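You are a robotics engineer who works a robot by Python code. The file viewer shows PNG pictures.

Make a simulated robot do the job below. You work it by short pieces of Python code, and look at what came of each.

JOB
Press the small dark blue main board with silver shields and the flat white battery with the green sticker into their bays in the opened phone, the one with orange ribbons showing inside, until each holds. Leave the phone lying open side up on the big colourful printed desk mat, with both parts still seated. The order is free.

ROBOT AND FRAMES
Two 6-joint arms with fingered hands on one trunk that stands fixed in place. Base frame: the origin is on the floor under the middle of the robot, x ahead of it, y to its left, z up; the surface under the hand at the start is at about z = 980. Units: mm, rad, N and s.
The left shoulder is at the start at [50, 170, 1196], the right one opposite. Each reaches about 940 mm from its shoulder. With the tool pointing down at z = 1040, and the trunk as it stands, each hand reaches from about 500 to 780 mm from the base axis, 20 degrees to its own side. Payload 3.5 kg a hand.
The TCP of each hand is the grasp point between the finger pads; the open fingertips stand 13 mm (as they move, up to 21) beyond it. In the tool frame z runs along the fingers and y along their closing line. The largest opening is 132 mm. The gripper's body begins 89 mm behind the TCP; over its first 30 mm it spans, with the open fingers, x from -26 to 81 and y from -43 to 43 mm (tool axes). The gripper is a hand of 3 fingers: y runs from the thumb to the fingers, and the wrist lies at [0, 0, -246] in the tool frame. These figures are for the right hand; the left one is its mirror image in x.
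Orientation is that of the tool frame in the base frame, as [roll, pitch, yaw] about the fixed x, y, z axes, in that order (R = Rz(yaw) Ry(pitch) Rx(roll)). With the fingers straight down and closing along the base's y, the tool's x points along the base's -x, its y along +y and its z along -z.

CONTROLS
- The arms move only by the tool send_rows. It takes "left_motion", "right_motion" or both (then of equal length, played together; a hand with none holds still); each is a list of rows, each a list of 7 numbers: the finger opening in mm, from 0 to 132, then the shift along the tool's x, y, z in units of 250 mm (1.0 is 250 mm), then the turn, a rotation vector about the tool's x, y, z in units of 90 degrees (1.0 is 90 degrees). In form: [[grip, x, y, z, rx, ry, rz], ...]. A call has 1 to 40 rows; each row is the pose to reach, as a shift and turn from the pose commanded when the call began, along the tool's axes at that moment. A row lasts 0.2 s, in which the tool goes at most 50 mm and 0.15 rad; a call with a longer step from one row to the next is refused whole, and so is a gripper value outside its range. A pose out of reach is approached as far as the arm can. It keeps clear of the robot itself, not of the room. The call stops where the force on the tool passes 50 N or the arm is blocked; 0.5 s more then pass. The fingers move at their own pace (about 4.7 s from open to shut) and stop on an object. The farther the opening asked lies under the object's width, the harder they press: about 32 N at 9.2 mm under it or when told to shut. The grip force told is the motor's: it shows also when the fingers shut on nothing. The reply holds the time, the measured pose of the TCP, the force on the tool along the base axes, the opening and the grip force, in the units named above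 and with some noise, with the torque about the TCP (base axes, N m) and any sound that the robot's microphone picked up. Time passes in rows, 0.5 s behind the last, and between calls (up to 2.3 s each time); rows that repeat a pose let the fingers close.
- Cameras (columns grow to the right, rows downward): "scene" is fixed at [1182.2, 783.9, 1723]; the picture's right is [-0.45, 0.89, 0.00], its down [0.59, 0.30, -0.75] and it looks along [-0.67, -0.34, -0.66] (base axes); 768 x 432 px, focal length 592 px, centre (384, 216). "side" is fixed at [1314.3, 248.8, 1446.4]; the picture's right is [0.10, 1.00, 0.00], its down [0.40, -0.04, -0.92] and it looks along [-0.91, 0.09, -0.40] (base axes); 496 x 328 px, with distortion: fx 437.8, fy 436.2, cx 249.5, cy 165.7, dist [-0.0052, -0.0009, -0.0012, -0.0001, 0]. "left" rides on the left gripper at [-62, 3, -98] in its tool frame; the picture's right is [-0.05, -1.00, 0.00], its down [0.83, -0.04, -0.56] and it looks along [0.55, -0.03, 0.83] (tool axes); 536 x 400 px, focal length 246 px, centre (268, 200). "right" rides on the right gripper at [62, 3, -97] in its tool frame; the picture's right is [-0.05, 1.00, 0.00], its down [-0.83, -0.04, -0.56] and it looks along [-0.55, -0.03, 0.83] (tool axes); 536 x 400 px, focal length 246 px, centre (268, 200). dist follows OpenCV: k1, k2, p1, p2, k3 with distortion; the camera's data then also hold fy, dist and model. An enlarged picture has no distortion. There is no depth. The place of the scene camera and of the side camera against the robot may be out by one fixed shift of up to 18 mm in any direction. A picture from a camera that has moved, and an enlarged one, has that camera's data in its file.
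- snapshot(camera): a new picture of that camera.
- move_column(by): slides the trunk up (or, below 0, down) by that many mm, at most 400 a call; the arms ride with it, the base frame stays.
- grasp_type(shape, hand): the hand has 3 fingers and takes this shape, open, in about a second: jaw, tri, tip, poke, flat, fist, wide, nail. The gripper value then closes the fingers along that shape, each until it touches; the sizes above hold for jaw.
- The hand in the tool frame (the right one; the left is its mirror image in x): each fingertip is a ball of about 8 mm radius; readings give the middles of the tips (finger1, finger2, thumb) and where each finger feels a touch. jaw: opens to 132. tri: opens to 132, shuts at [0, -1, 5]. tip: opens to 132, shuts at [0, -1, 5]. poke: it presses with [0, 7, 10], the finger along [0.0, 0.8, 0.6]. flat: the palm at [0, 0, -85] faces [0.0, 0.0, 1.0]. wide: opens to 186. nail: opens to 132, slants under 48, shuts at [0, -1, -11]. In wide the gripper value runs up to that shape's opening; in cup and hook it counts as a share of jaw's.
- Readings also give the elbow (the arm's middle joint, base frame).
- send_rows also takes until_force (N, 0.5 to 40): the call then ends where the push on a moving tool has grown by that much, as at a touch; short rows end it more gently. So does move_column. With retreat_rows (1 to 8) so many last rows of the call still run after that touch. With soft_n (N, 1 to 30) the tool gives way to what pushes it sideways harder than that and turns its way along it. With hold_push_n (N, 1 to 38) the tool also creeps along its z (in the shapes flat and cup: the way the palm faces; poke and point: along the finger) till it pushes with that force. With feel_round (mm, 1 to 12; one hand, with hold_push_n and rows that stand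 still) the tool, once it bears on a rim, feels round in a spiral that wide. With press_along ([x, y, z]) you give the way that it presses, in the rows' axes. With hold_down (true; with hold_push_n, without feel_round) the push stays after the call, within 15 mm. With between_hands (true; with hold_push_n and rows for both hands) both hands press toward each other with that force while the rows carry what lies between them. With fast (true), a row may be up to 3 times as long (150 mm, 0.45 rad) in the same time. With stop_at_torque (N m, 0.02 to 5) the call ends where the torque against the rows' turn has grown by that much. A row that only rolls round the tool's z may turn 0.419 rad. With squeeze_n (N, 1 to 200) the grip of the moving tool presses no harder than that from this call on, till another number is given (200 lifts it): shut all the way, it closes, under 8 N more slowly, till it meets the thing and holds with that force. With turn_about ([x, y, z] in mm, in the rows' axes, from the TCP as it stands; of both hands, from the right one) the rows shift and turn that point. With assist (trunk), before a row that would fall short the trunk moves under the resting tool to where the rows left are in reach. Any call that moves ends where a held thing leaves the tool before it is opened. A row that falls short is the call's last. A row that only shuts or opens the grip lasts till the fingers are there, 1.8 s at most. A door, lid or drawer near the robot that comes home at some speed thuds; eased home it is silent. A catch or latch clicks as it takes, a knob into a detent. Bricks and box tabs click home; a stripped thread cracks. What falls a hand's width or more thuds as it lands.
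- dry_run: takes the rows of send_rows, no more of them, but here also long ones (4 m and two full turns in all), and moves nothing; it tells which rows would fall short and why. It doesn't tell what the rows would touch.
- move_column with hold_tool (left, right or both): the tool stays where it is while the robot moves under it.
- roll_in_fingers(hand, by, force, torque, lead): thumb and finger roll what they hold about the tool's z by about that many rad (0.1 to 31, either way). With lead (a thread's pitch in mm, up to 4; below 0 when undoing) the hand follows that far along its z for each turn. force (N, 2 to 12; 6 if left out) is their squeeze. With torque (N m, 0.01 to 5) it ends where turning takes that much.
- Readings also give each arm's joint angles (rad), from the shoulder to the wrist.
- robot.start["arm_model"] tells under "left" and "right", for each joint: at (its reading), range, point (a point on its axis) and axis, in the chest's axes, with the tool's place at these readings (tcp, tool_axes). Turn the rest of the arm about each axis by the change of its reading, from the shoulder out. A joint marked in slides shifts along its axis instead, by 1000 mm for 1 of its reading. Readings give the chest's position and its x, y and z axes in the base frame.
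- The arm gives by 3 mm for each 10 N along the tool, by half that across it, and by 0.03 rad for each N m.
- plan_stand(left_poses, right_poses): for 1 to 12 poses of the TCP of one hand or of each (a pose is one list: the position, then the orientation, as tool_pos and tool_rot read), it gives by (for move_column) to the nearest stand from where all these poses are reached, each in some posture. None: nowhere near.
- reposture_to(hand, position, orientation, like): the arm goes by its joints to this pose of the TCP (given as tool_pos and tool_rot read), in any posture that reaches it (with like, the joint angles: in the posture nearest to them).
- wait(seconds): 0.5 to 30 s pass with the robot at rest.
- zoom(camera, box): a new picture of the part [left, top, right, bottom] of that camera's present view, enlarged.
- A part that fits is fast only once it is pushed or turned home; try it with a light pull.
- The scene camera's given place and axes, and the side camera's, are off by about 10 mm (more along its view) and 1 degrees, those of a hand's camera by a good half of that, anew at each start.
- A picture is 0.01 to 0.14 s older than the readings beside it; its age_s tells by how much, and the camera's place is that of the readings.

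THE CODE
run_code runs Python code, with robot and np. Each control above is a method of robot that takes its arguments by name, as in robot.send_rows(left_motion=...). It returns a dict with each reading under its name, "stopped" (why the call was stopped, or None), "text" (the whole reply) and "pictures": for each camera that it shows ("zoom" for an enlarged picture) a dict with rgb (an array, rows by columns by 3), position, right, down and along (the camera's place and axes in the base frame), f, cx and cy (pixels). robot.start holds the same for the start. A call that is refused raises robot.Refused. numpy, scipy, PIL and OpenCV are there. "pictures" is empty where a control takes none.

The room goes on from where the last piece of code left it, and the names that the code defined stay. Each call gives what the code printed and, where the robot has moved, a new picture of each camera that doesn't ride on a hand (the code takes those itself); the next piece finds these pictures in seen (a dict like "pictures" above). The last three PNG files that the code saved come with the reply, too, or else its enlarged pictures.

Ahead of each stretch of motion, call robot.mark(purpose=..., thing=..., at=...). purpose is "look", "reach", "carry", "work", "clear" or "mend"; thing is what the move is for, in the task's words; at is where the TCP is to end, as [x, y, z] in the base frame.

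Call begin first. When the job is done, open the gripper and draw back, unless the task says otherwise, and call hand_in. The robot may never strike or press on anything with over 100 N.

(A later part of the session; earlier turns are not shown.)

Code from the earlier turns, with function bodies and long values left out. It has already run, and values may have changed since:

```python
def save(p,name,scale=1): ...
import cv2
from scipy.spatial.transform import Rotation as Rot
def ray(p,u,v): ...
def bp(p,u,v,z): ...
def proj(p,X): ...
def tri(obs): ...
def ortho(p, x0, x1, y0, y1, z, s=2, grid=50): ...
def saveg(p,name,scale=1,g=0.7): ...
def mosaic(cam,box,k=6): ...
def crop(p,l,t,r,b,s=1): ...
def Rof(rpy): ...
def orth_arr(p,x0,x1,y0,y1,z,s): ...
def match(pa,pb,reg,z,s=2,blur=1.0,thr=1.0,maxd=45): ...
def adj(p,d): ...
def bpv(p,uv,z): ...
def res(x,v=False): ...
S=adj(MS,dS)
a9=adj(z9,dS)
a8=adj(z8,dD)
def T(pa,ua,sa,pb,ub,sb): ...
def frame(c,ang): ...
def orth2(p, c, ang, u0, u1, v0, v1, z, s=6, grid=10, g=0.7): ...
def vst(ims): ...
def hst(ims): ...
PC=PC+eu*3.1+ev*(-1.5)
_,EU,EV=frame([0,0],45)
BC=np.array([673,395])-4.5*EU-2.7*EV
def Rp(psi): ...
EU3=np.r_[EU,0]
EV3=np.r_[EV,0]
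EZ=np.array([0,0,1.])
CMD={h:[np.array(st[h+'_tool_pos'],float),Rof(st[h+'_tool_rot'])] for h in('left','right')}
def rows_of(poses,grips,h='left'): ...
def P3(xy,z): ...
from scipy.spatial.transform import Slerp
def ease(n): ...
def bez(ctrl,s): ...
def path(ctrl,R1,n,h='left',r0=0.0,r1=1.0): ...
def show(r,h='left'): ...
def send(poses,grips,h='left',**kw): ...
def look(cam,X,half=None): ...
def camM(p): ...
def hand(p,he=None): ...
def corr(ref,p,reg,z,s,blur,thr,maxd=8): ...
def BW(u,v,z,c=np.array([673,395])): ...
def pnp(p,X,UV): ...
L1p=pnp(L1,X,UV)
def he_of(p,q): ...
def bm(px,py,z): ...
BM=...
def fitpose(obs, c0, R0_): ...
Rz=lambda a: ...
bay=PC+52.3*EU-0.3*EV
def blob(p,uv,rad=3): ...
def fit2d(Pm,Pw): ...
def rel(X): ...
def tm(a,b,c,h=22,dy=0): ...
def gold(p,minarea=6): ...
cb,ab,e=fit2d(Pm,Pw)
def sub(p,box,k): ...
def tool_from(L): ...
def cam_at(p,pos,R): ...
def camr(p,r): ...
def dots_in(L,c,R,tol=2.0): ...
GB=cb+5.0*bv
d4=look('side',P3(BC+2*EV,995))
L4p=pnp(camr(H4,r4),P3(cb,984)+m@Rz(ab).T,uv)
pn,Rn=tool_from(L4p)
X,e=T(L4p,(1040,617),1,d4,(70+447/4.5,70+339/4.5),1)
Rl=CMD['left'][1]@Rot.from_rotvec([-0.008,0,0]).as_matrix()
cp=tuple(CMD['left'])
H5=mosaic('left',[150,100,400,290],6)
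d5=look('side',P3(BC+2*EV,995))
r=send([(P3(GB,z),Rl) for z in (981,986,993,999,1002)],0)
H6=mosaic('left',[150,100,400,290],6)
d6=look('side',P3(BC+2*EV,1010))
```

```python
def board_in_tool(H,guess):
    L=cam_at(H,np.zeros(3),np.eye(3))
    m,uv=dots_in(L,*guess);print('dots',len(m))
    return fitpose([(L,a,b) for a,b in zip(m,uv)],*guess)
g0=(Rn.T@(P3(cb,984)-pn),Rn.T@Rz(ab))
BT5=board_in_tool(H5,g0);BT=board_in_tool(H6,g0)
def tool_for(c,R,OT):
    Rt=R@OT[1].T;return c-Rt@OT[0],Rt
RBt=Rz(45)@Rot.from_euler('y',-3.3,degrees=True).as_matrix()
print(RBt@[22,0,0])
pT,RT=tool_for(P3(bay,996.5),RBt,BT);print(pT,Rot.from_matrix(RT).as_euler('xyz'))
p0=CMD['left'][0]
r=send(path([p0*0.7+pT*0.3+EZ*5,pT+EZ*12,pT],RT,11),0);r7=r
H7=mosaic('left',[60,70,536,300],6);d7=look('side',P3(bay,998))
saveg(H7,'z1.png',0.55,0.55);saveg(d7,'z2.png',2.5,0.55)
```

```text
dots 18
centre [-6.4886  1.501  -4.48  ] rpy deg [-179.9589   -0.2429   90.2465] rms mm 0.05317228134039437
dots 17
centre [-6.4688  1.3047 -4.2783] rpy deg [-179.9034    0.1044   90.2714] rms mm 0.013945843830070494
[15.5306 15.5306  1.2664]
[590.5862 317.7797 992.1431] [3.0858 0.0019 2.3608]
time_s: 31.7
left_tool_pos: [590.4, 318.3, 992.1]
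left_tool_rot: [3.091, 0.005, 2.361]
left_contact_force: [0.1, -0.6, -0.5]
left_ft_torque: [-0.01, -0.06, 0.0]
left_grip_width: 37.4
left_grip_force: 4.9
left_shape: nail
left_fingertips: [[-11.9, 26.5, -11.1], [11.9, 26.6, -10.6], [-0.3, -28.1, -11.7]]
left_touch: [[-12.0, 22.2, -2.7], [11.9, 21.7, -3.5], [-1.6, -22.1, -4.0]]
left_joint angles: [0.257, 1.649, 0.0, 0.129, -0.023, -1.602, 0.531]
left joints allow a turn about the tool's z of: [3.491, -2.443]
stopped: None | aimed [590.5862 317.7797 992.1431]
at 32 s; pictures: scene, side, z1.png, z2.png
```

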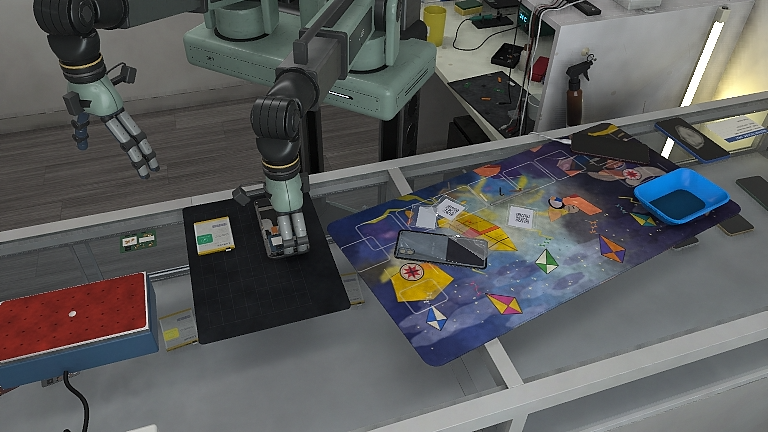

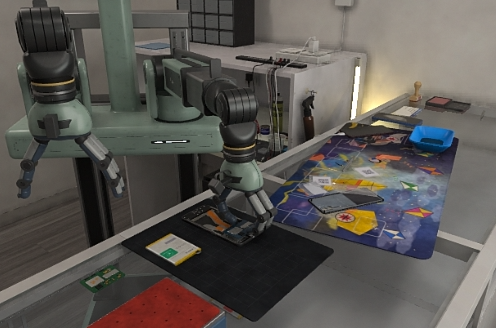

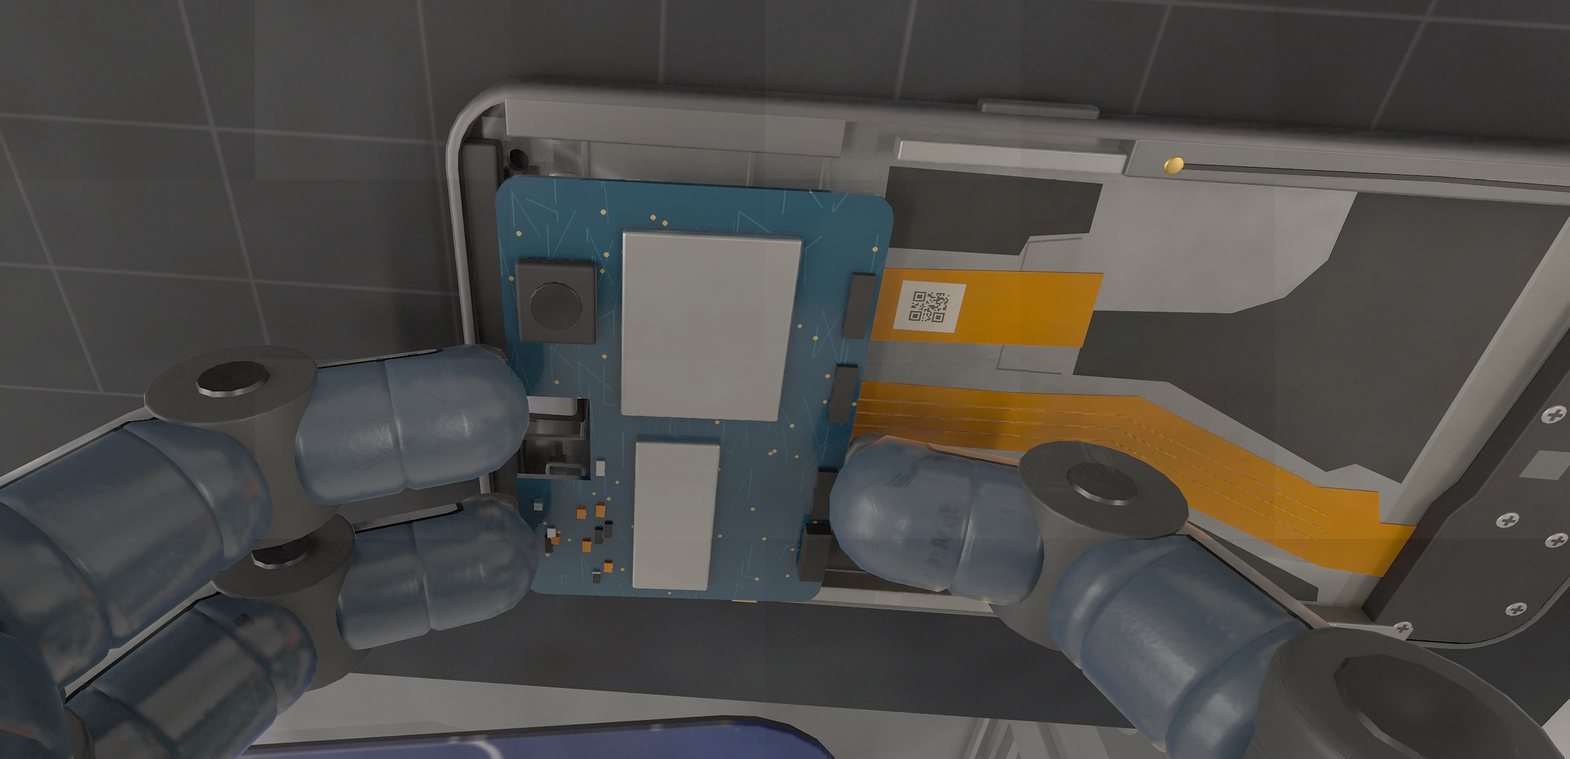

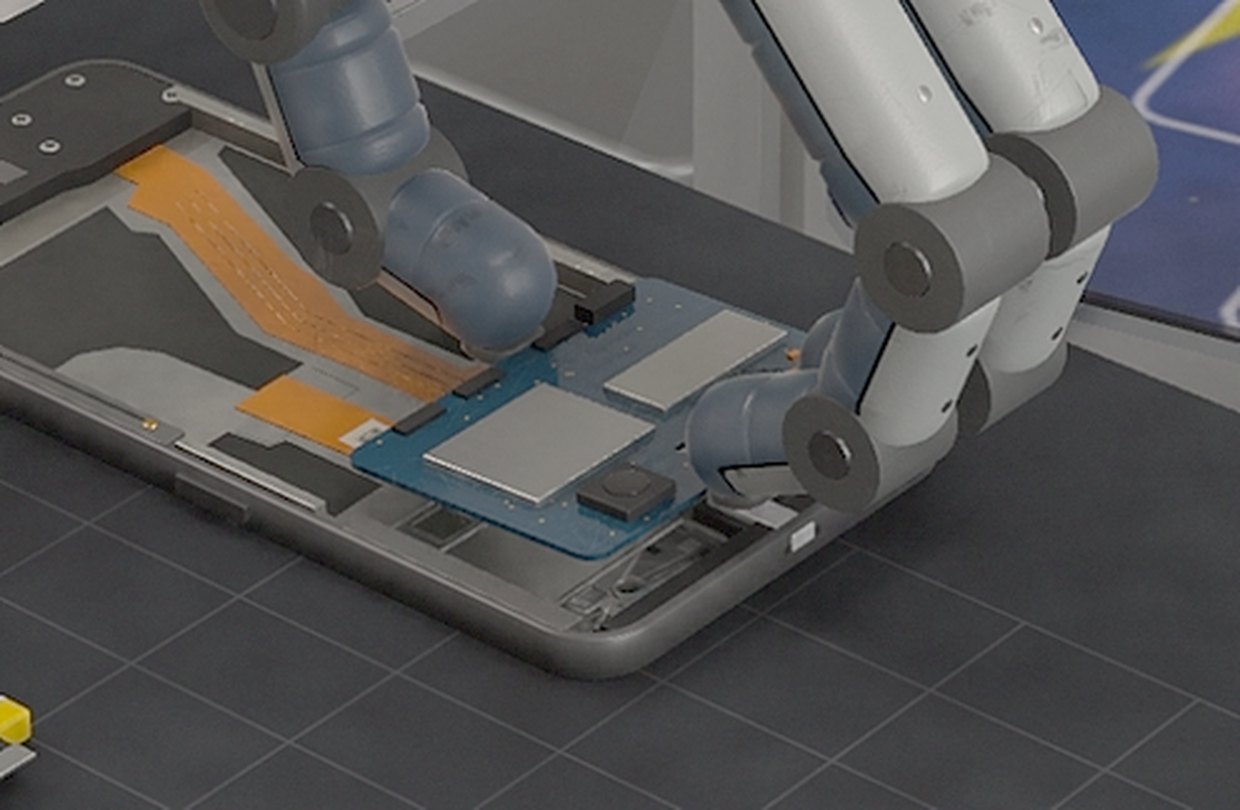

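```python
def PW(u,v,z): return P3(PC+u*EU+v*EV,z)
def uv_(X): return np.array([(X[:2]-PC)@EU,(X[:2]-PC)@EV,X[2]]).round(2)
def o8(px,py,z): return PW(px/8-86,41-py/8,z)
PF={'gold':o8(675,603,989.8),'sA':o8(197,379,989.8),'sB':o8(161,240,989.8),'sC':o8(91,216,989.8),'sD':o8(72,109,989.8),'sE':o8(187,65,989.8),'sF':o8(100,592,989.8),'sG':o8(116,386,989.8),'sH':o8(72,382,989.8),'sI':o8(67,268,989.8),
'rib1':o8(684,406,986.2),'rib2':o8(690,487,986.2),'blk1':o8(719,576,986.2),'blk2':o8(922,575,986.2),'hole':o8(1247,479,986.2),'dk':o8(276,262,986.2),'dk2':o8(338,284,986.2),'rib3':o8(607,350,986.2)}
PF['gold']=T(a9,(350,563),1.5,a8,(423,486),2.5)[0]
o7={'gold':(1174,165),'sA':(1553,414),'sB':(1507,520),'sC':(1556,540),'sD':(1515,609),'sE':(1402,628),'rib1':(1103,273),'rib2':None,'blk1':(1103,184),'blk2':(890,167),'hole':(518,159),'dk2':(1324,472),'rib3':(1138,395)}
o7['rib2']=(1103,273);o7['rib1']=(1083,347)
X=np.array([PF[k] for k in o7]);UV=np.array(list(o7.values()))/0.55
# mat grid: lines from the earlier hand picture
gg=bpv(L1p,np.array([(970,318),(950,415),(1106,323),(985,205),(1137,213)])/0.65,982.95);print([uv_(g) for g in gg])
L7=camr(H7,r7)
print([uv_(g) for g in bpv(L7,np.array([(213,128),(253,282),(430,143),(1168,6),(1427,21)])/0.55,982.95)])
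X=np.vstack([X,gg[:2]]);UV=np.vstack([UV,np.array([(213,128),(253,282)])/0.55])
L7p=pnp(L7,X,UV);print((proj(L7p,X)-UV).round(1).T)
pn,Rn=tool_from(L7p);print(pn)
BT7=board_in_tool(H7,BT)
c7=pn+Rn@BT7[0];R7=Rn@BT7[1];print('board',uv_(c7),Rot.from_matrix(R7).as_euler('xyz',degrees=True))
s7={'d1':(541,521),'d4':(618,535),'d7':(381,448),'d15':(675,305),'d16':(646,298)}
for k,v in s7.items(): print(k,(proj(d7,c7+R7@BM[k])-blob(d7,np.array(v)/2.5,2))/2615*880)
```

```text
[array([108.78, -30.08, 982.95]), array([107.19,  -9.86, 982.95]), array([ 81.98, -30.41, 982.95]), array([111.8 , -49.71, 982.95]), array([ 84.33, -49.79, 982.95])]
[array([113.33, -30.02, 982.95]), array([113.22,  -9.61, 982.95]), array([ 86.3 , -29.98, 982.95]), array([  2.82, -50.01, 982.95]), array([-25.24, -50.2 , 982.95])]
pnp [-1.8313  1.4171 -2.5602 -0.0191  0.006   0.0027] rms 31.272506435011707
[[  1.3   0.9   0.2  -1.5  -0.3  -0.8  -1.1  -0.7   0.9  -8.7  37.5  53.9  -2.2  -0.6  20. ]
 [ -6.2  -1.7   0.4   0.7   0.    1.6  -0.    0.2  -6.4   0.5 155.3 -15.1   5.5  -9.2   2.2]]
[587.8948 317.8198 988.9674]
dots 18
centre [-6.4851  1.2821 -4.2927] rpy deg [-179.8978    0.1315   90.2423] rms mm 0.04939794703837363
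board [ 50.52   1.67 993.39] [-0.7015 -2.0166 45.226 ]
d1 [0.0836 1.6984]
d4 [0.0966 1.8575]
d7 [0.2594 1.5955]
d15 [-0.2407  1.6105]
d16 [-0.2935  1.4658]
at 32 s; pictures: none, as the robot has not moved
```

```python
def patch(p,X,half,s=8,ang=45):
    a=np.array(orth2(p,X[:2],ang,-half,half,-half,half,X[2],s,0,0.6)).astype(np.float32).mean(2)
    res=np.linalg.norm(X-p['position'])/p['f']
    return cv2.GaussianBlur(a,(0,0),max(0.5,s*np.sqrt(max(0.3**2-(0.7*res)**2,0))))
def find(ref,p,X,half=3.5,srch=3.5,s=8,Xn=None,ang=45):
    Xn=X if Xn is None else Xn
    t=patch(ref,X,half,s);b=patch(p,Xn,half+srch,s,ang)
    c=cv2.matchTemplate(b,t,cv2.TM_CCOEFF_NORMED);_,m,_,l=cv2.minMaxLoc(c)
    _,eu,ev=frame([0,0],ang)
    Y=Xn+np.r_[eu,0]*(l[0]/s-srch)-np.r_[ev,0]*(l[1]/s-srch)
    return proj(p,Y),m
PF['qr']=o8(880,439,986.3);PF['dk3']=o8(775,520,986.2);PF['dk4']=o8(505,476,986.2);PF['dk5']=o8(582,371,986.2);PF['rib4']=o8(290,246,986.2)
for i,u in enumerate(np.arange(-24.2,145,27.6)):
    for v in (-50,-30,-10):
        if v==-50 or u>100: PF['g%d_%d'%(i,-v)]=PW(u,v,982.95)
def locate(L,feats,ref=None,mn=0.75):
    X=[];UV=[];N=[]
    for k,x in feats.items():
        q=proj(L,x)
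        if not(25<q[0]<L['rgb'].shape[1]-25 and 25<q[1]<L['rgb'].shape[0]-25): continue
        q,m=find(S if ref is None else ref,L,x)
        if m>mn: X.append(x);UV.append(q);N.append(k)
    X=np.array(X);UV=np.array(UV);Lp=pnp(L,X,UV)
    e=np.linalg.norm(proj(Lp,X)-UV,axis=1);k=e<max(4,2.5*np.median(e))
    Lp=pnp(L,X[k],UV[k]);print({n:round(float(v),1) for n,v in zip(N,e)})
    return Lp
L7p=locate(L7,PF)
pn,Rn=tool_from(L7p);print(pn)
c7=pn+Rn@BT7[0];R7=Rn@BT7[1];print('board',uv_(c7),Rot.from_matrix(R7).as_euler('xyz',degrees=True))
for k,v in s7.items(): print(k,(proj(d7,c7+R7@BM[k])-blob(d7,np.array(v)/2.5,2))/2615*880)
orth2(L7p,PC,45,-86,86,-41,41,989.8,9).save('z1.png')
```

```text
pnp [-1.1522 -0.6228 -0.6815  0.002   0.0011 -0.001 ] rms 1.3392088031849918
pnp [-1.1522 -0.6228 -0.6815  0.002   0.0011 -0.001 ] rms 1.3392088031849918
{'gold': 3.2, 'sB': 0.1, 'sD': 1.2, 'sE': 1.4, 'rib1': 1.4, 'rib2': 2.5, 'blk1': 3.5, 'dk': 0.5, 'dk2': 0.6, 'rib3': 3.0, 'qr': 2.5, 'dk3': 2.8, 'dk4': 1.7, 'dk5': 0.5, 'rib4': 0.3, 'g5_30': 0.4, 'g5_10': 0.4}
[589.1965 317.9059 991.555 ]
board [ 51.4    0.76 995.93] [-0.0498 -3.0685 44.9825]
d1 [-0.0016  0.2515]
d4 [0.0093 0.2434]
d7 [0.2508 0.5816]
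d15 [-0.0435  0.0426]
d16 [-0.0939 -0.03  ]
at 32 s; pictures: z1.png
```

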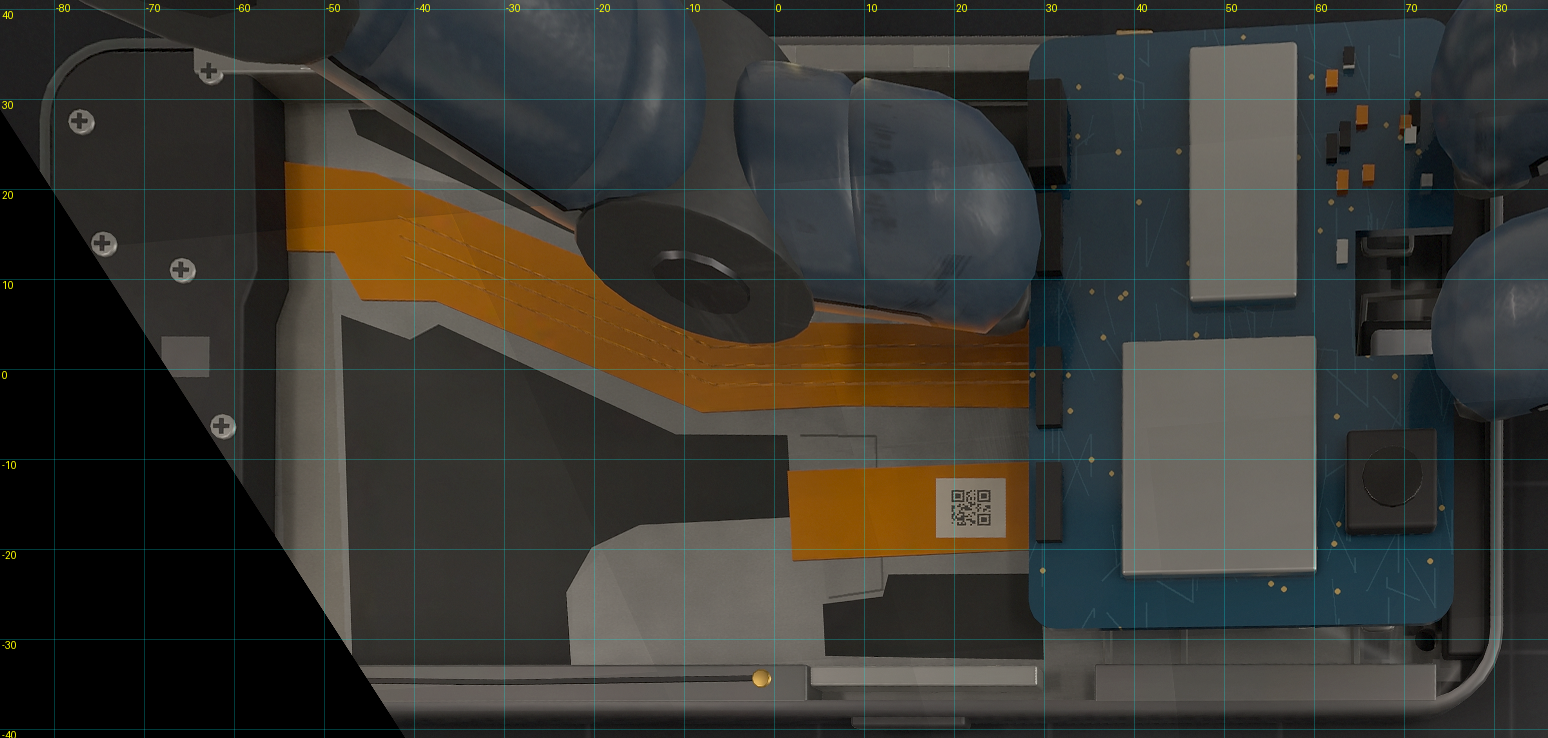

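```python
p0,Rc=CMD['left'];dl=0.5*EU3-0.9*EV3
r=send([(p0+dl*a-EZ*z,Rc) for a,z in((0.6,1.5),(1,3.8),(1,5.8),(1,7.0),(1,7.5))],0,until_force=2.5);r8=r
def state_board(r):
    H=mosaic('left',[60,70,536,300],6)
    Lp=locate(camr(H,r),PF);pn,Rn=tool_from(Lp);print('tool',uv_(pn))
    return H,Lp,pn,Rn
H8,L8p,pn,Rn=state_board(r)
BT8=board_in_tool(H8,BT)
c8=pn+Rn@BT8[0];R8=Rn@BT8[1];print('board',uv_(c8),Rot.from_matrix(R8).as_euler('xyz',degrees=True))
d8=look('side',P3(bay,998));saveg(H8,'z1.png',0.55,0.55);saveg(d8,'z2.png',2.5,0.55)
```

```text
time_s: 33.2
left_tool_pos: [591.2, 317.6, 984.7]
left_tool_rot: [3.088, 0.005, 2.361]
left_contact_force: [-0.8, 0.0, 2.5]
left_ft_torque: [0.07, 0.01, 0.01]
left_grip_width: 37.4
left_grip_force: 4.9
left_shape: nail
left_fingertips: [[-11.2, 25.3, -11.5], [11.9, 26.6, -10.6], [-0.3, -28.1, -11.7]]
left_touch: [[-9.6, 22.3, -3.4], [13.3, 22.3, -3.2], [-1.4, -21.8, -3.3]]
left_joint angles: [0.255, 1.637, 0.0, 0.131, -0.023, -1.588, 0.534]
left joints allow a turn about the tool's z of: [3.491, -2.443]
stopped: None | aimed [591.5762 317.4969 984.6431]
pnp [-0.5701 -0.0807 -0.0112 -0.0042  0.0007 -0.0002] rms 1.6160801937613887
pnp [-0.5549  0.0791  0.0059 -0.0054  0.0006  0.0001] rms 1.4002065761630789
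{'gold': 2.2, 'rib1': 1.4, 'rib2': 2.9, 'blk1': 5.1, 'dk': 0.7, 'dk2': 0.7, 'rib3': 1.5, 'qr': 3.5, 'dk3': 1.9, 'dk4': 0.8, 'dk5': 2.6, 'rib4': 0.8, 'g0_50': 3.0, 'g5_30': 0.2, 'g5_10': 0.7}
tool [ 50.78   5.73 984.49]
dots 18
centre [-6.489   1.1258 -4.2939] rpy deg [-179.7541    0.5112   90.2361] rms mm 0.05163460690614926
board [ 51.72  -0.72 988.89] [-0.2223 -3.3397 45.0719]
at 33 s; pictures: scene, side, z1.png, z2.png
```

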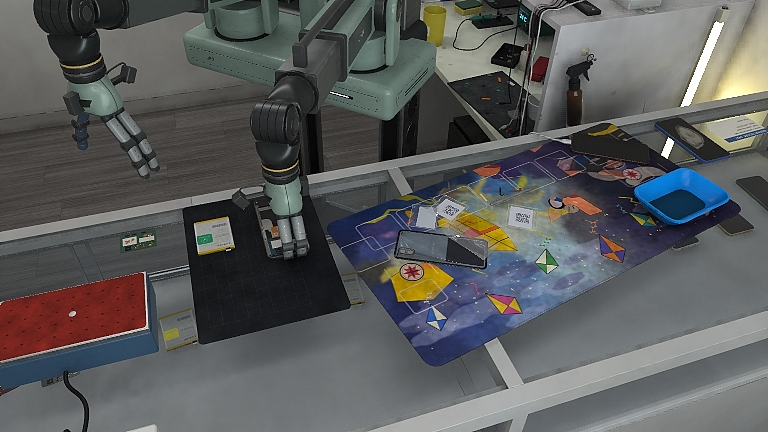

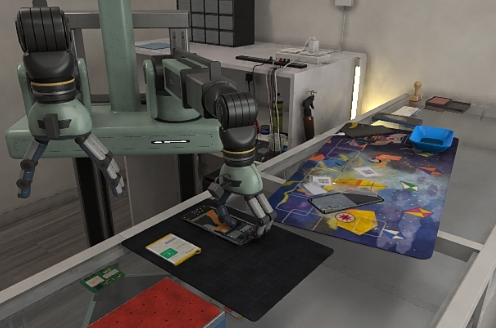

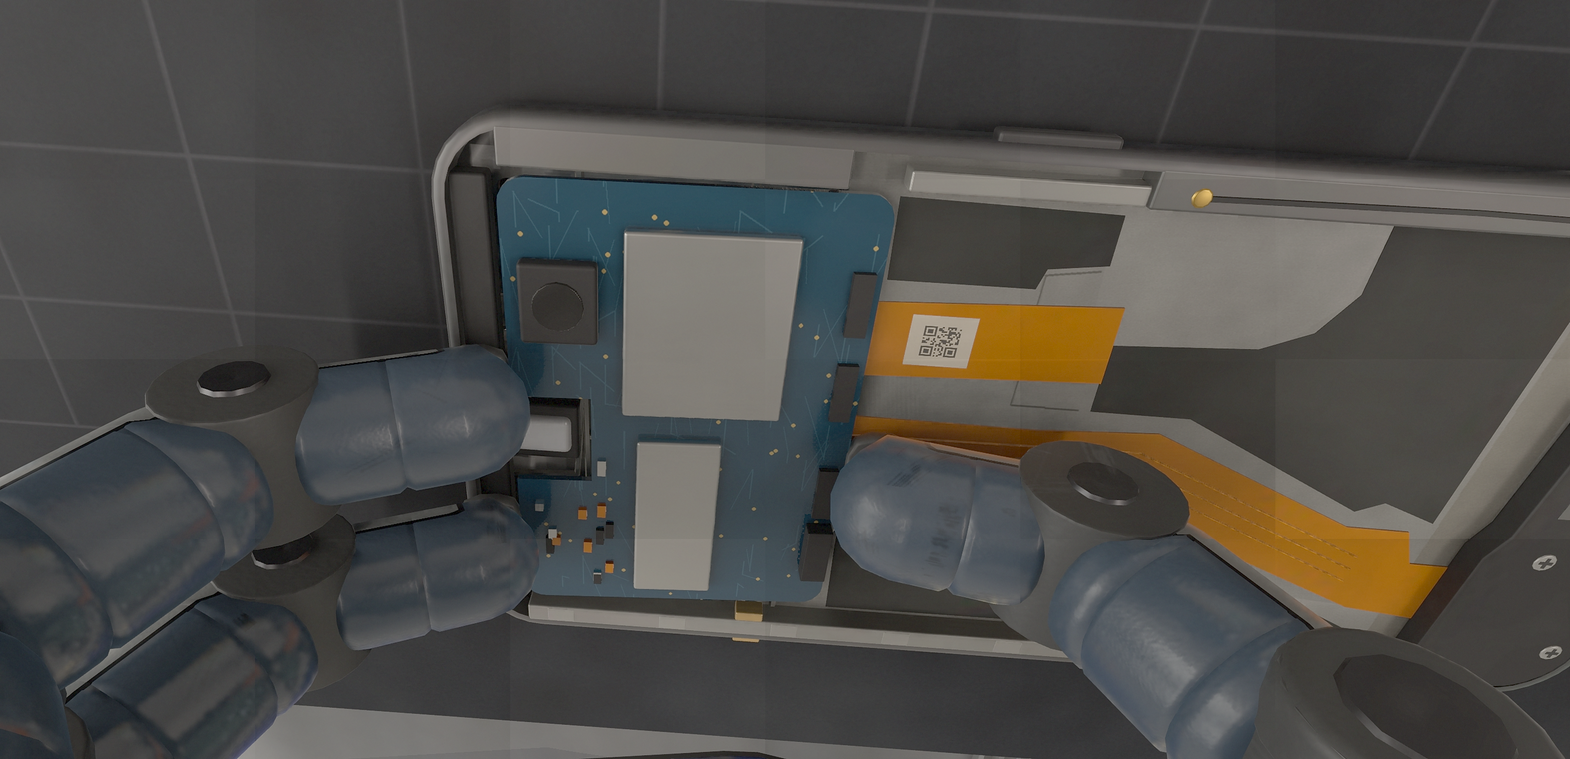

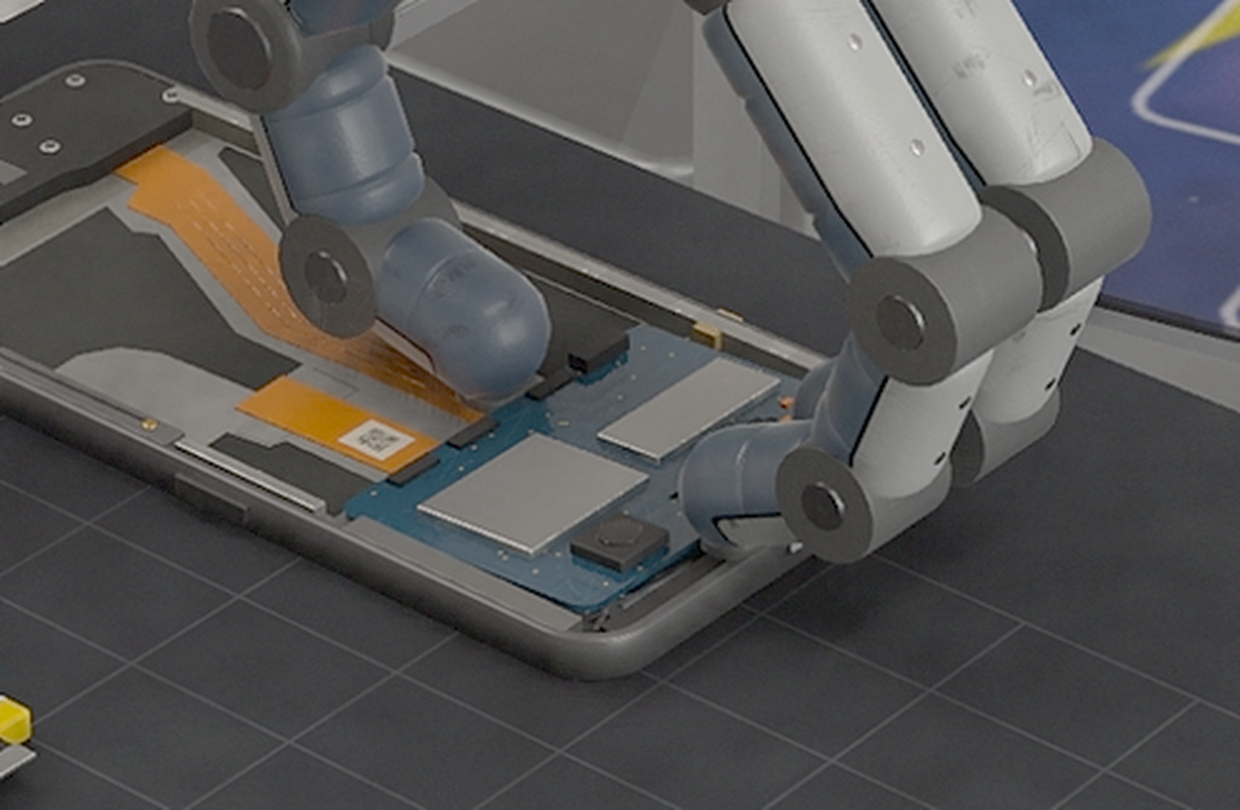

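```python
p0,Rc=CMD['left']
pU=P3(p0[:2]+1.0*EU-1.0*EV,994)
robot.mark(purpose='clear',thing='small dark blue main board',at=[float(v) for v in pU])
sl=Slerp([0,1],Rot.from_matrix([Rc,Rp(-45)@Rot.from_rotvec([-0.006,0,0]).as_matrix()]))
ps=[(p0+EZ*0.6,Rc),(p0+EZ*0.8,Rc),(p0+EZ*1.0,Rc),(p0+EZ*1.5,Rc)]+[((p0+EZ*1.5)*(1-s)+pU*s,sl(s).as_matrix()) for s in (0.25,0.7,1)]
r=send(ps,[0,43,43,43,43,43,43]);r9=r
H9,L9p,pn,Rn=state_board(r)
def board_world(Lp,guess):
    m,uv=dots_in(Lp,*guess);c,R=fitpose([(Lp,a,b) for a,b in zip(m,uv)],*guess);print(len(m),'board',uv_(c));return c,R
c9,R9=board_world(L9p,(PW(51.7,-0.5,987.3),Rz(45)))
d9=look('side',P3(bay,998));saveg(H9,'z1.png',0.55,0.55);saveg(d9,'z2.png',2.5,0.55)
```

```text
time_s: 35.5
left_tool_pos: [593.6, 316.8, 992.5]
left_tool_rot: [3.134, 0.001, 2.36]
left_contact_force: [-0.6, -1.1, 0.5]
left_ft_torque: [0.02, -0.01, 0.0]
left_grip_width: 42.7
left_grip_force: 0.0
left_shape: nail
left_fingertips: [[-12.5, 30.2, -10.8], [12.2, 29.0, -11.3], [-0.7, -30.4, -12.3]]
left_joint angles: [0.262, 1.651, 0.0, 0.143, -0.005, -1.644, 0.527]
left joints allow a turn about the tool's z of: [3.491, -2.443]
stopped: None | aimed [592.9904 317.4969 994.    ]
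pnp [-1.6039  0.7162 -0.0109 -0.0024  0.0006  0.0004] rms 1.9127182414667705
pnp [-1.5836  0.6421 -0.0134 -0.0019  0.0007  0.0002] rms 1.5568044487948391
{'gold': 4.8, 'sA': 0.9, 'sB': 0.9, 'sC': 0.3, 'sD': 0.4, 'sE': 1.9, 'rib1': 1.8, 'rib2': 1.8, 'blk1': 4.1, 'dk': 0.7, 'dk2': 1.8, 'rib3': 5.7, 'qr': 2.0, 'dk3': 2.5, 'dk4': 3.3, 'dk5': 3.5, 'rib4': 0.6, 'g0_50': 4.5, 'g5_30': 0.8, 'g5_10': 1.8}
tool [ 51.79   4.83 992.44]
centre [595.2542 313.2139 986.7001] rpy deg [-0.0048  0.0738 45.0925] rms mm 0.052821255751732216
18 board [ 51.28  -0.37 986.7 ]
at 36 s; pictures: scene, side, z1.png, z2.png
```

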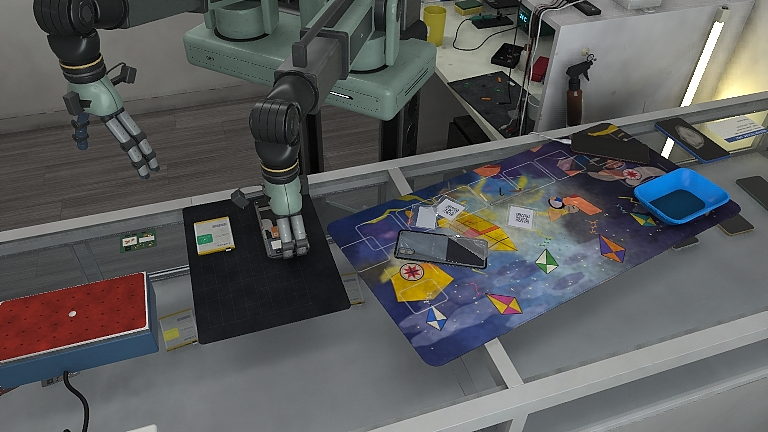

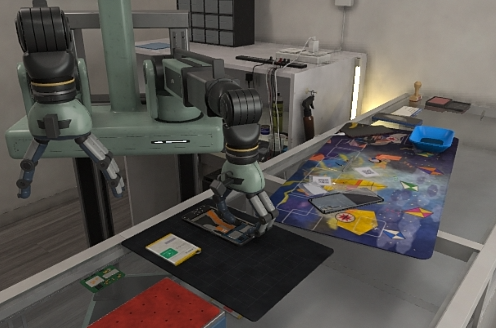

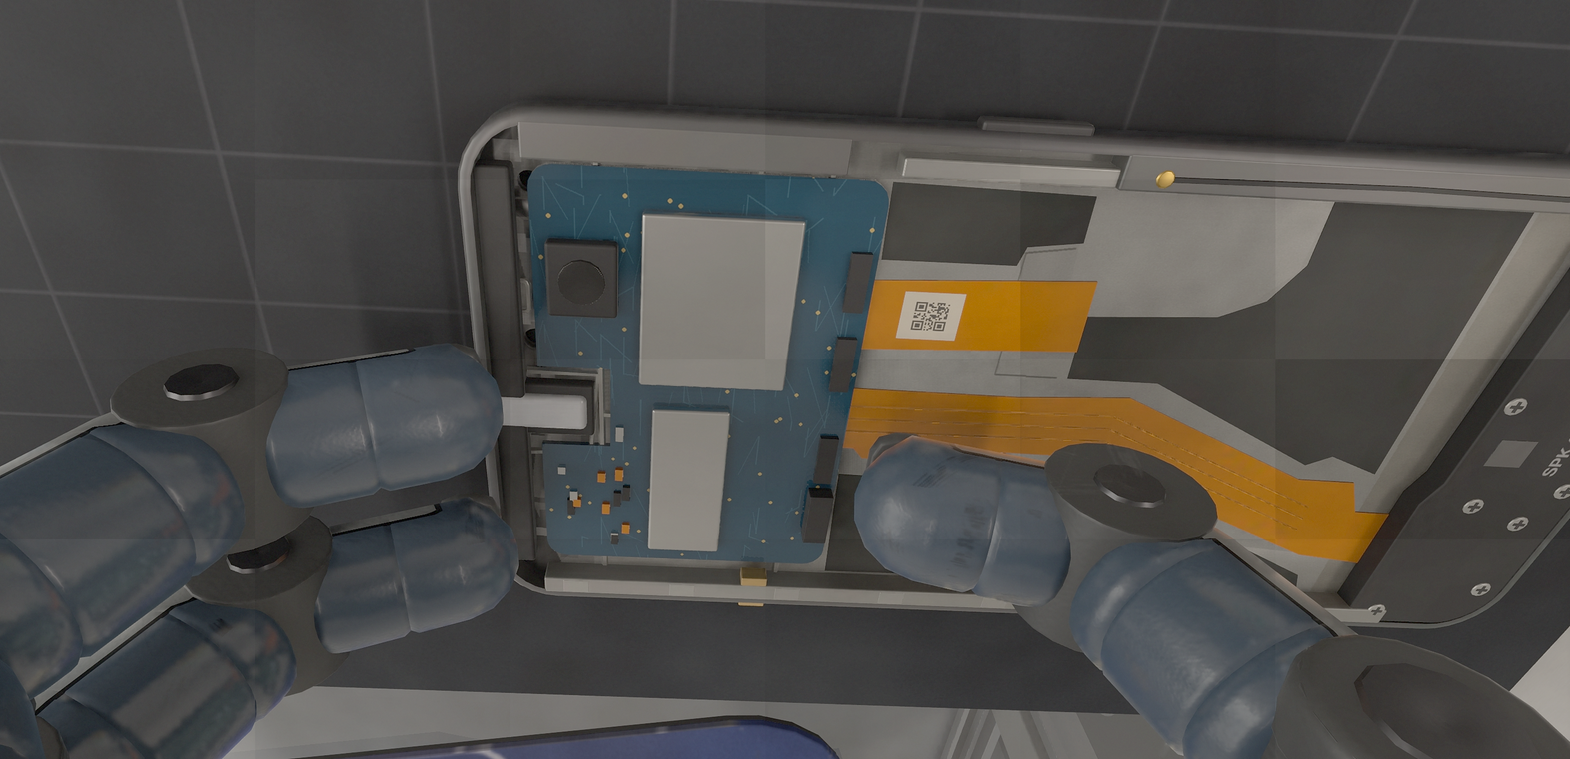

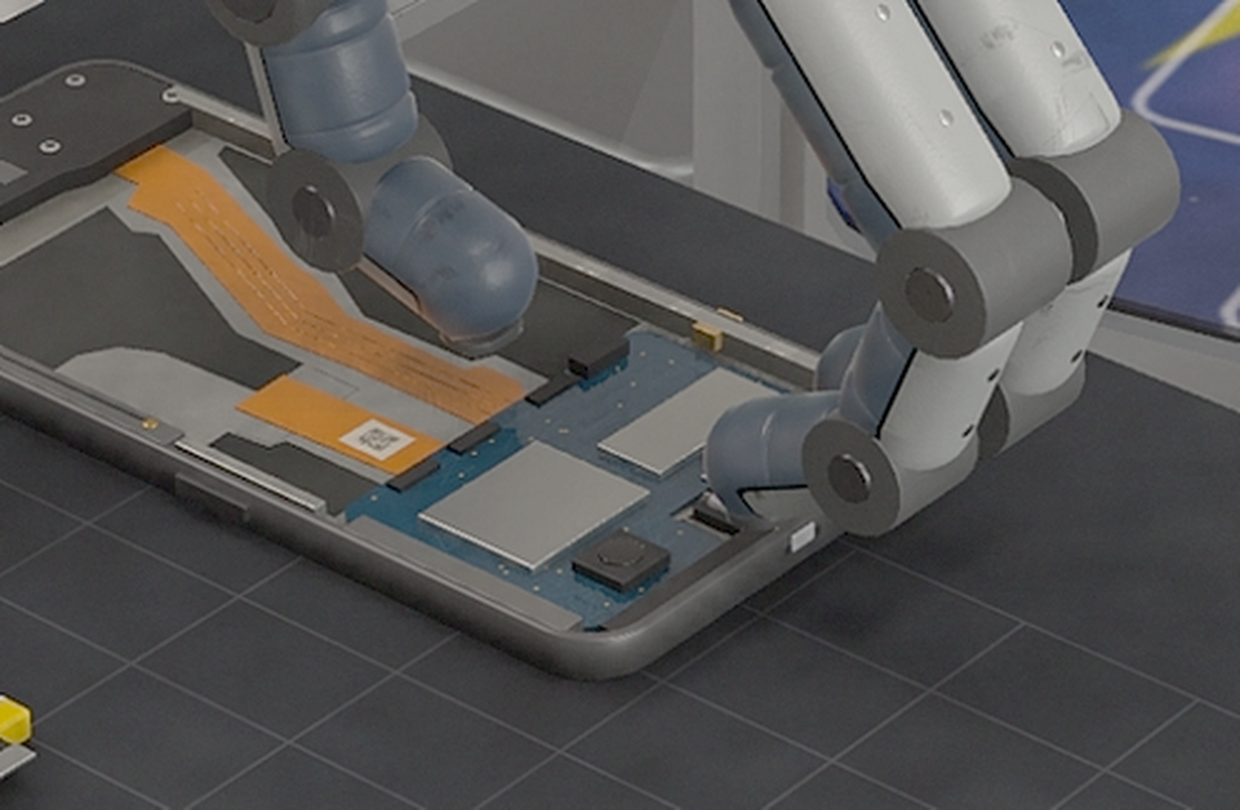

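```python
p0,Rc=CMD['left']
robot.mark(purpose='work',thing='small dark blue main board',at=[float(p0[0]),float(p0[1]),985.0])
r=send([(p0-EZ*z-EV3*0.6*z/7.3,Rc) for z in (0.2,0.7,1.5,2.5,3.7,4.8,5.8,6.6,7.3)],3,squeeze_n=10)
pP=CMD['left'][0].copy()
r=send([(pP,Rc)]*8,3,hold_push_n=15);r10=r
d10=look('side',P3(bay,998));saveg(d10,'z2.png',2.5,0.55)
```

```text
time_s: 39.5
left_tool_pos: [592.8, 317.2, 987.1]
left_tool_rot: [3.134, 0.001, 2.36]
left_contact_force: [0.0, -0.6, 0.3]
left_ft_torque: [0.01, 0.0, 0.01]
left_grip_width: 2.8
left_grip_force: 0.0
left_shape: nail
left_fingertips: [[-12.6, 8.8, -10.4], [12.3, 9.8, -11.2], [-0.6, -10.2, -11.9]]
left_joint angles: [0.26, 1.639, 0.0, 0.141, -0.005, -1.634, 0.529]
left joints allow a turn about the tool's z of: [3.491, -2.443]
stopped: None | aimed [593.4146 317.0726 986.7   ]
time_s: 41.5
left_tool_pos: [594.3, 317.1, 984.7]
left_tool_rot: [3.128, 0.006, 2.359]
left_contact_force: [0.6, 0.8, 16.9]
left_mean force: [0.24, 0.19, 12.7]
left_ft_torque: [-0.01, -0.11, 0.04]
left_grip_width: 2.9
left_grip_force: 0.0
left_shape: nail
left_fingertips: [[-11.6, 8.1, -12.5], [12.0, 9.3, -10.6], [0.5, -10.2, -13.1]]
left_touch: [[-16.0, 9.8, -4.1], [13.9, 7.0, -3.0], [3.0, -4.7, -4.0]]
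left_joint angles: [0.262, 1.632, 0.0, 0.141, -0.003, -1.618, 0.527]
left joints allow a turn about the tool's z of: [3.491, -2.443]
heard: snap
stopped: None | aimed [593.4146 317.0726 986.7   ]
at 42 s; pictures: scene, side, z2.png
```

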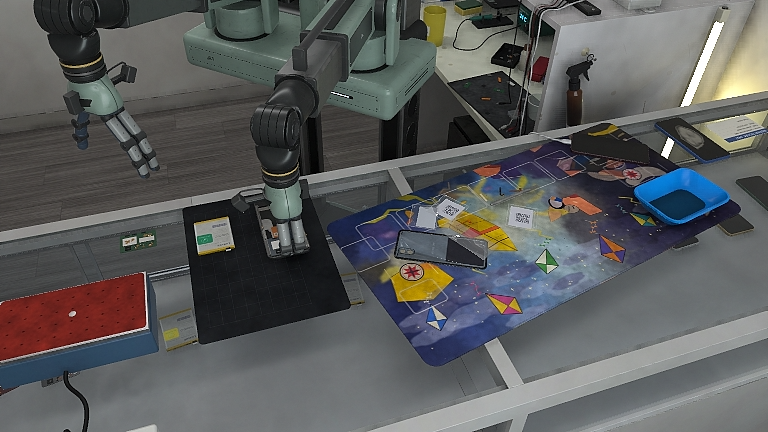

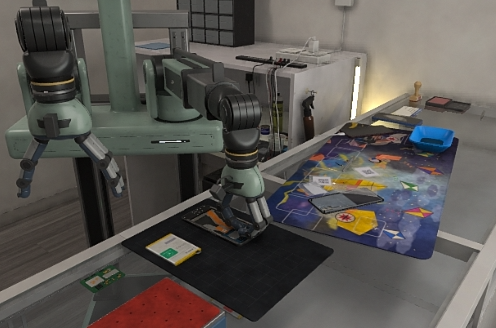

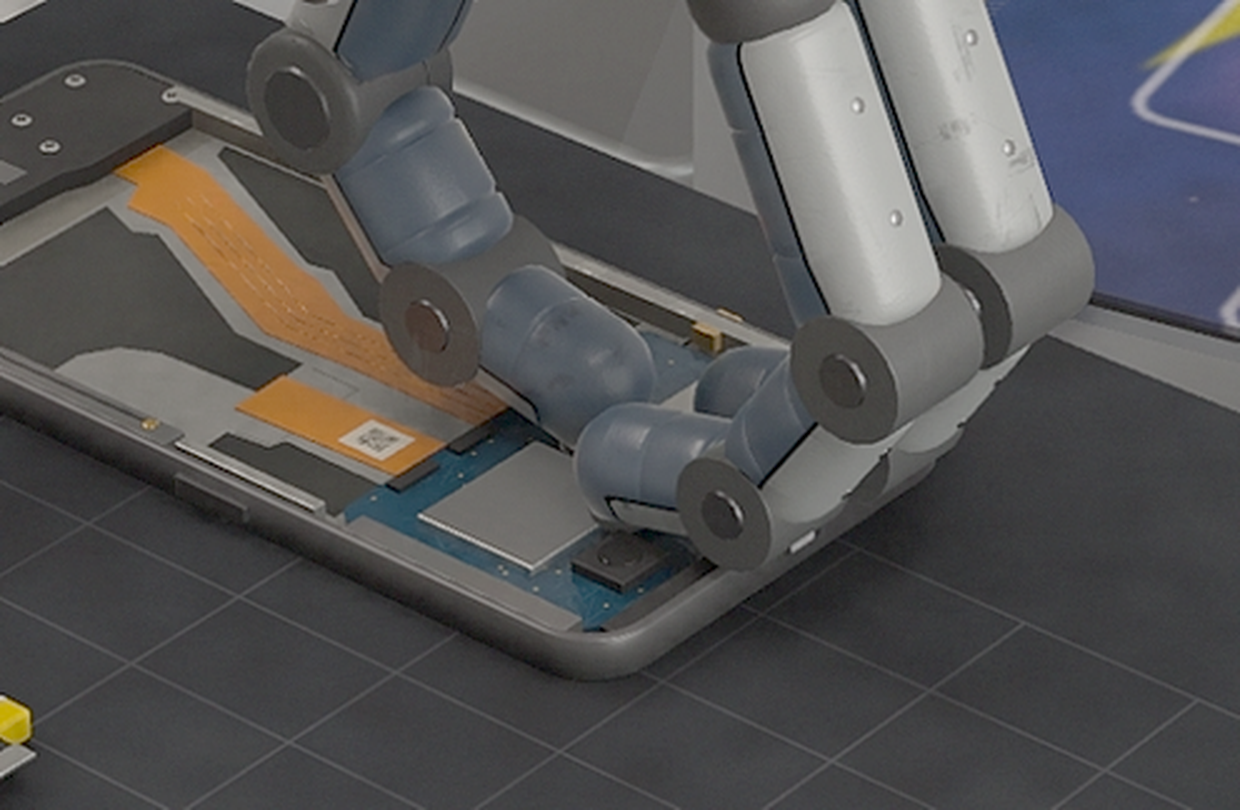

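```python
CMD['left']=[pP.copy(),Rc]
robot.mark(purpose='work',thing='small dark blue main board',at=[float(pP[0]-2.1),float(pP[1]-2.1),985.0])
r=send([(pP-EU3*s,Rc) for s in (0,0,0,0.7,1.8,3.0)],3,hold_push_n=2.5);r11=r
H11,L11p,pn,Rn=state_board(r)
c11,R11=board_world(L11p,(c9,R9))
d11=look('side',P3(bay,998));saveg(H11,'z1.png',0.55,0.55);saveg(d11,'z2.png',2.5,0.55)
for n,q in (('screw',(75,80)),('gold',(150,425)),('board dot',(536,589)),('board dot2',(374,498))):
    print(n,[blob(d,np.array(q)/2.5,3).round(2) for d in (d9,d10,d11)])
```

```text
time_s: 43.4
left_tool_pos: [591.6, 314.9, 987.2]
left_tool_rot: [3.138, 0.001, 2.359]
left_contact_force: [0.7, 0.4, 1.5]
left_ft_torque: [-0.01, -0.06, 0.01]
left_grip_width: 4.5
left_grip_force: 0.2
left_shape: nail
left_fingertips: [[-11.4, 12.1, -9.8], [11.7, 8.8, -11.3], [0.1, -11.5, -11.7]]
left_touch: [[-16.7, 12.1, -1.5], -, -]
left_joint angles: [0.26, 1.639, 0.0, 0.141, 0.0, -1.634, 0.527]
left joints allow a turn about the tool's z of: [3.491, -2.443]
stopped: None | aimed [591.2933 314.9513 986.7   ]
pnp [-0.8221  0.312  -0.914  -0.0029 -0.0009  0.0011] rms 1.847685412459626
pnp [-0.8235  0.4886 -0.9076 -0.0041 -0.0011  0.0015] rms 1.4293830980788071
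{'gold': 4.6, 'sA': 1.9, 'sB': 0.6, 'sC': 0.5, 'sD': 0.8, 'sE': 2.5, 'rib1': 1.2, 'rib2': 2.4, 'blk1': 5.8, 'dk': 0.2, 'dk2': 0.6, 'rib3': 3.0, 'qr': 2.2, 'dk3': 2.5, 'dk4': 4.2, 'dk5': 1.1, 'rib4': 0.5, 'g0_50': 2.2, 'g1_50': 5.0, 'g5_30': 0.6, 'g5_10': 0.3}
tool [ 49.36   3.99 986.07]
centre [595.1167 313.142  986.9103] rpy deg [-0.0102  0.0464 45.084 ] rms mm 0.013834112616003216
9 board [ 51.13  -0.33 986.91]
screw [array([30.38, 32.58]), array([30.16, 32.79]), array([30.43, 32.68])]
gold [array([ 59.28, 170.07]), array([ 58.62, 170.19]), array([ 59.6 , 170.14])]
board dot [array([214.29, 235.83]), array([214.79, 236.21]), array([213.09, 235.84])]
board dot2 [array([149.66, 199.23]), array([149.39, 199.48]), array([149.04, 198.23])]
at 43 s; pictures: scene, side, z1.png, z2.png
```

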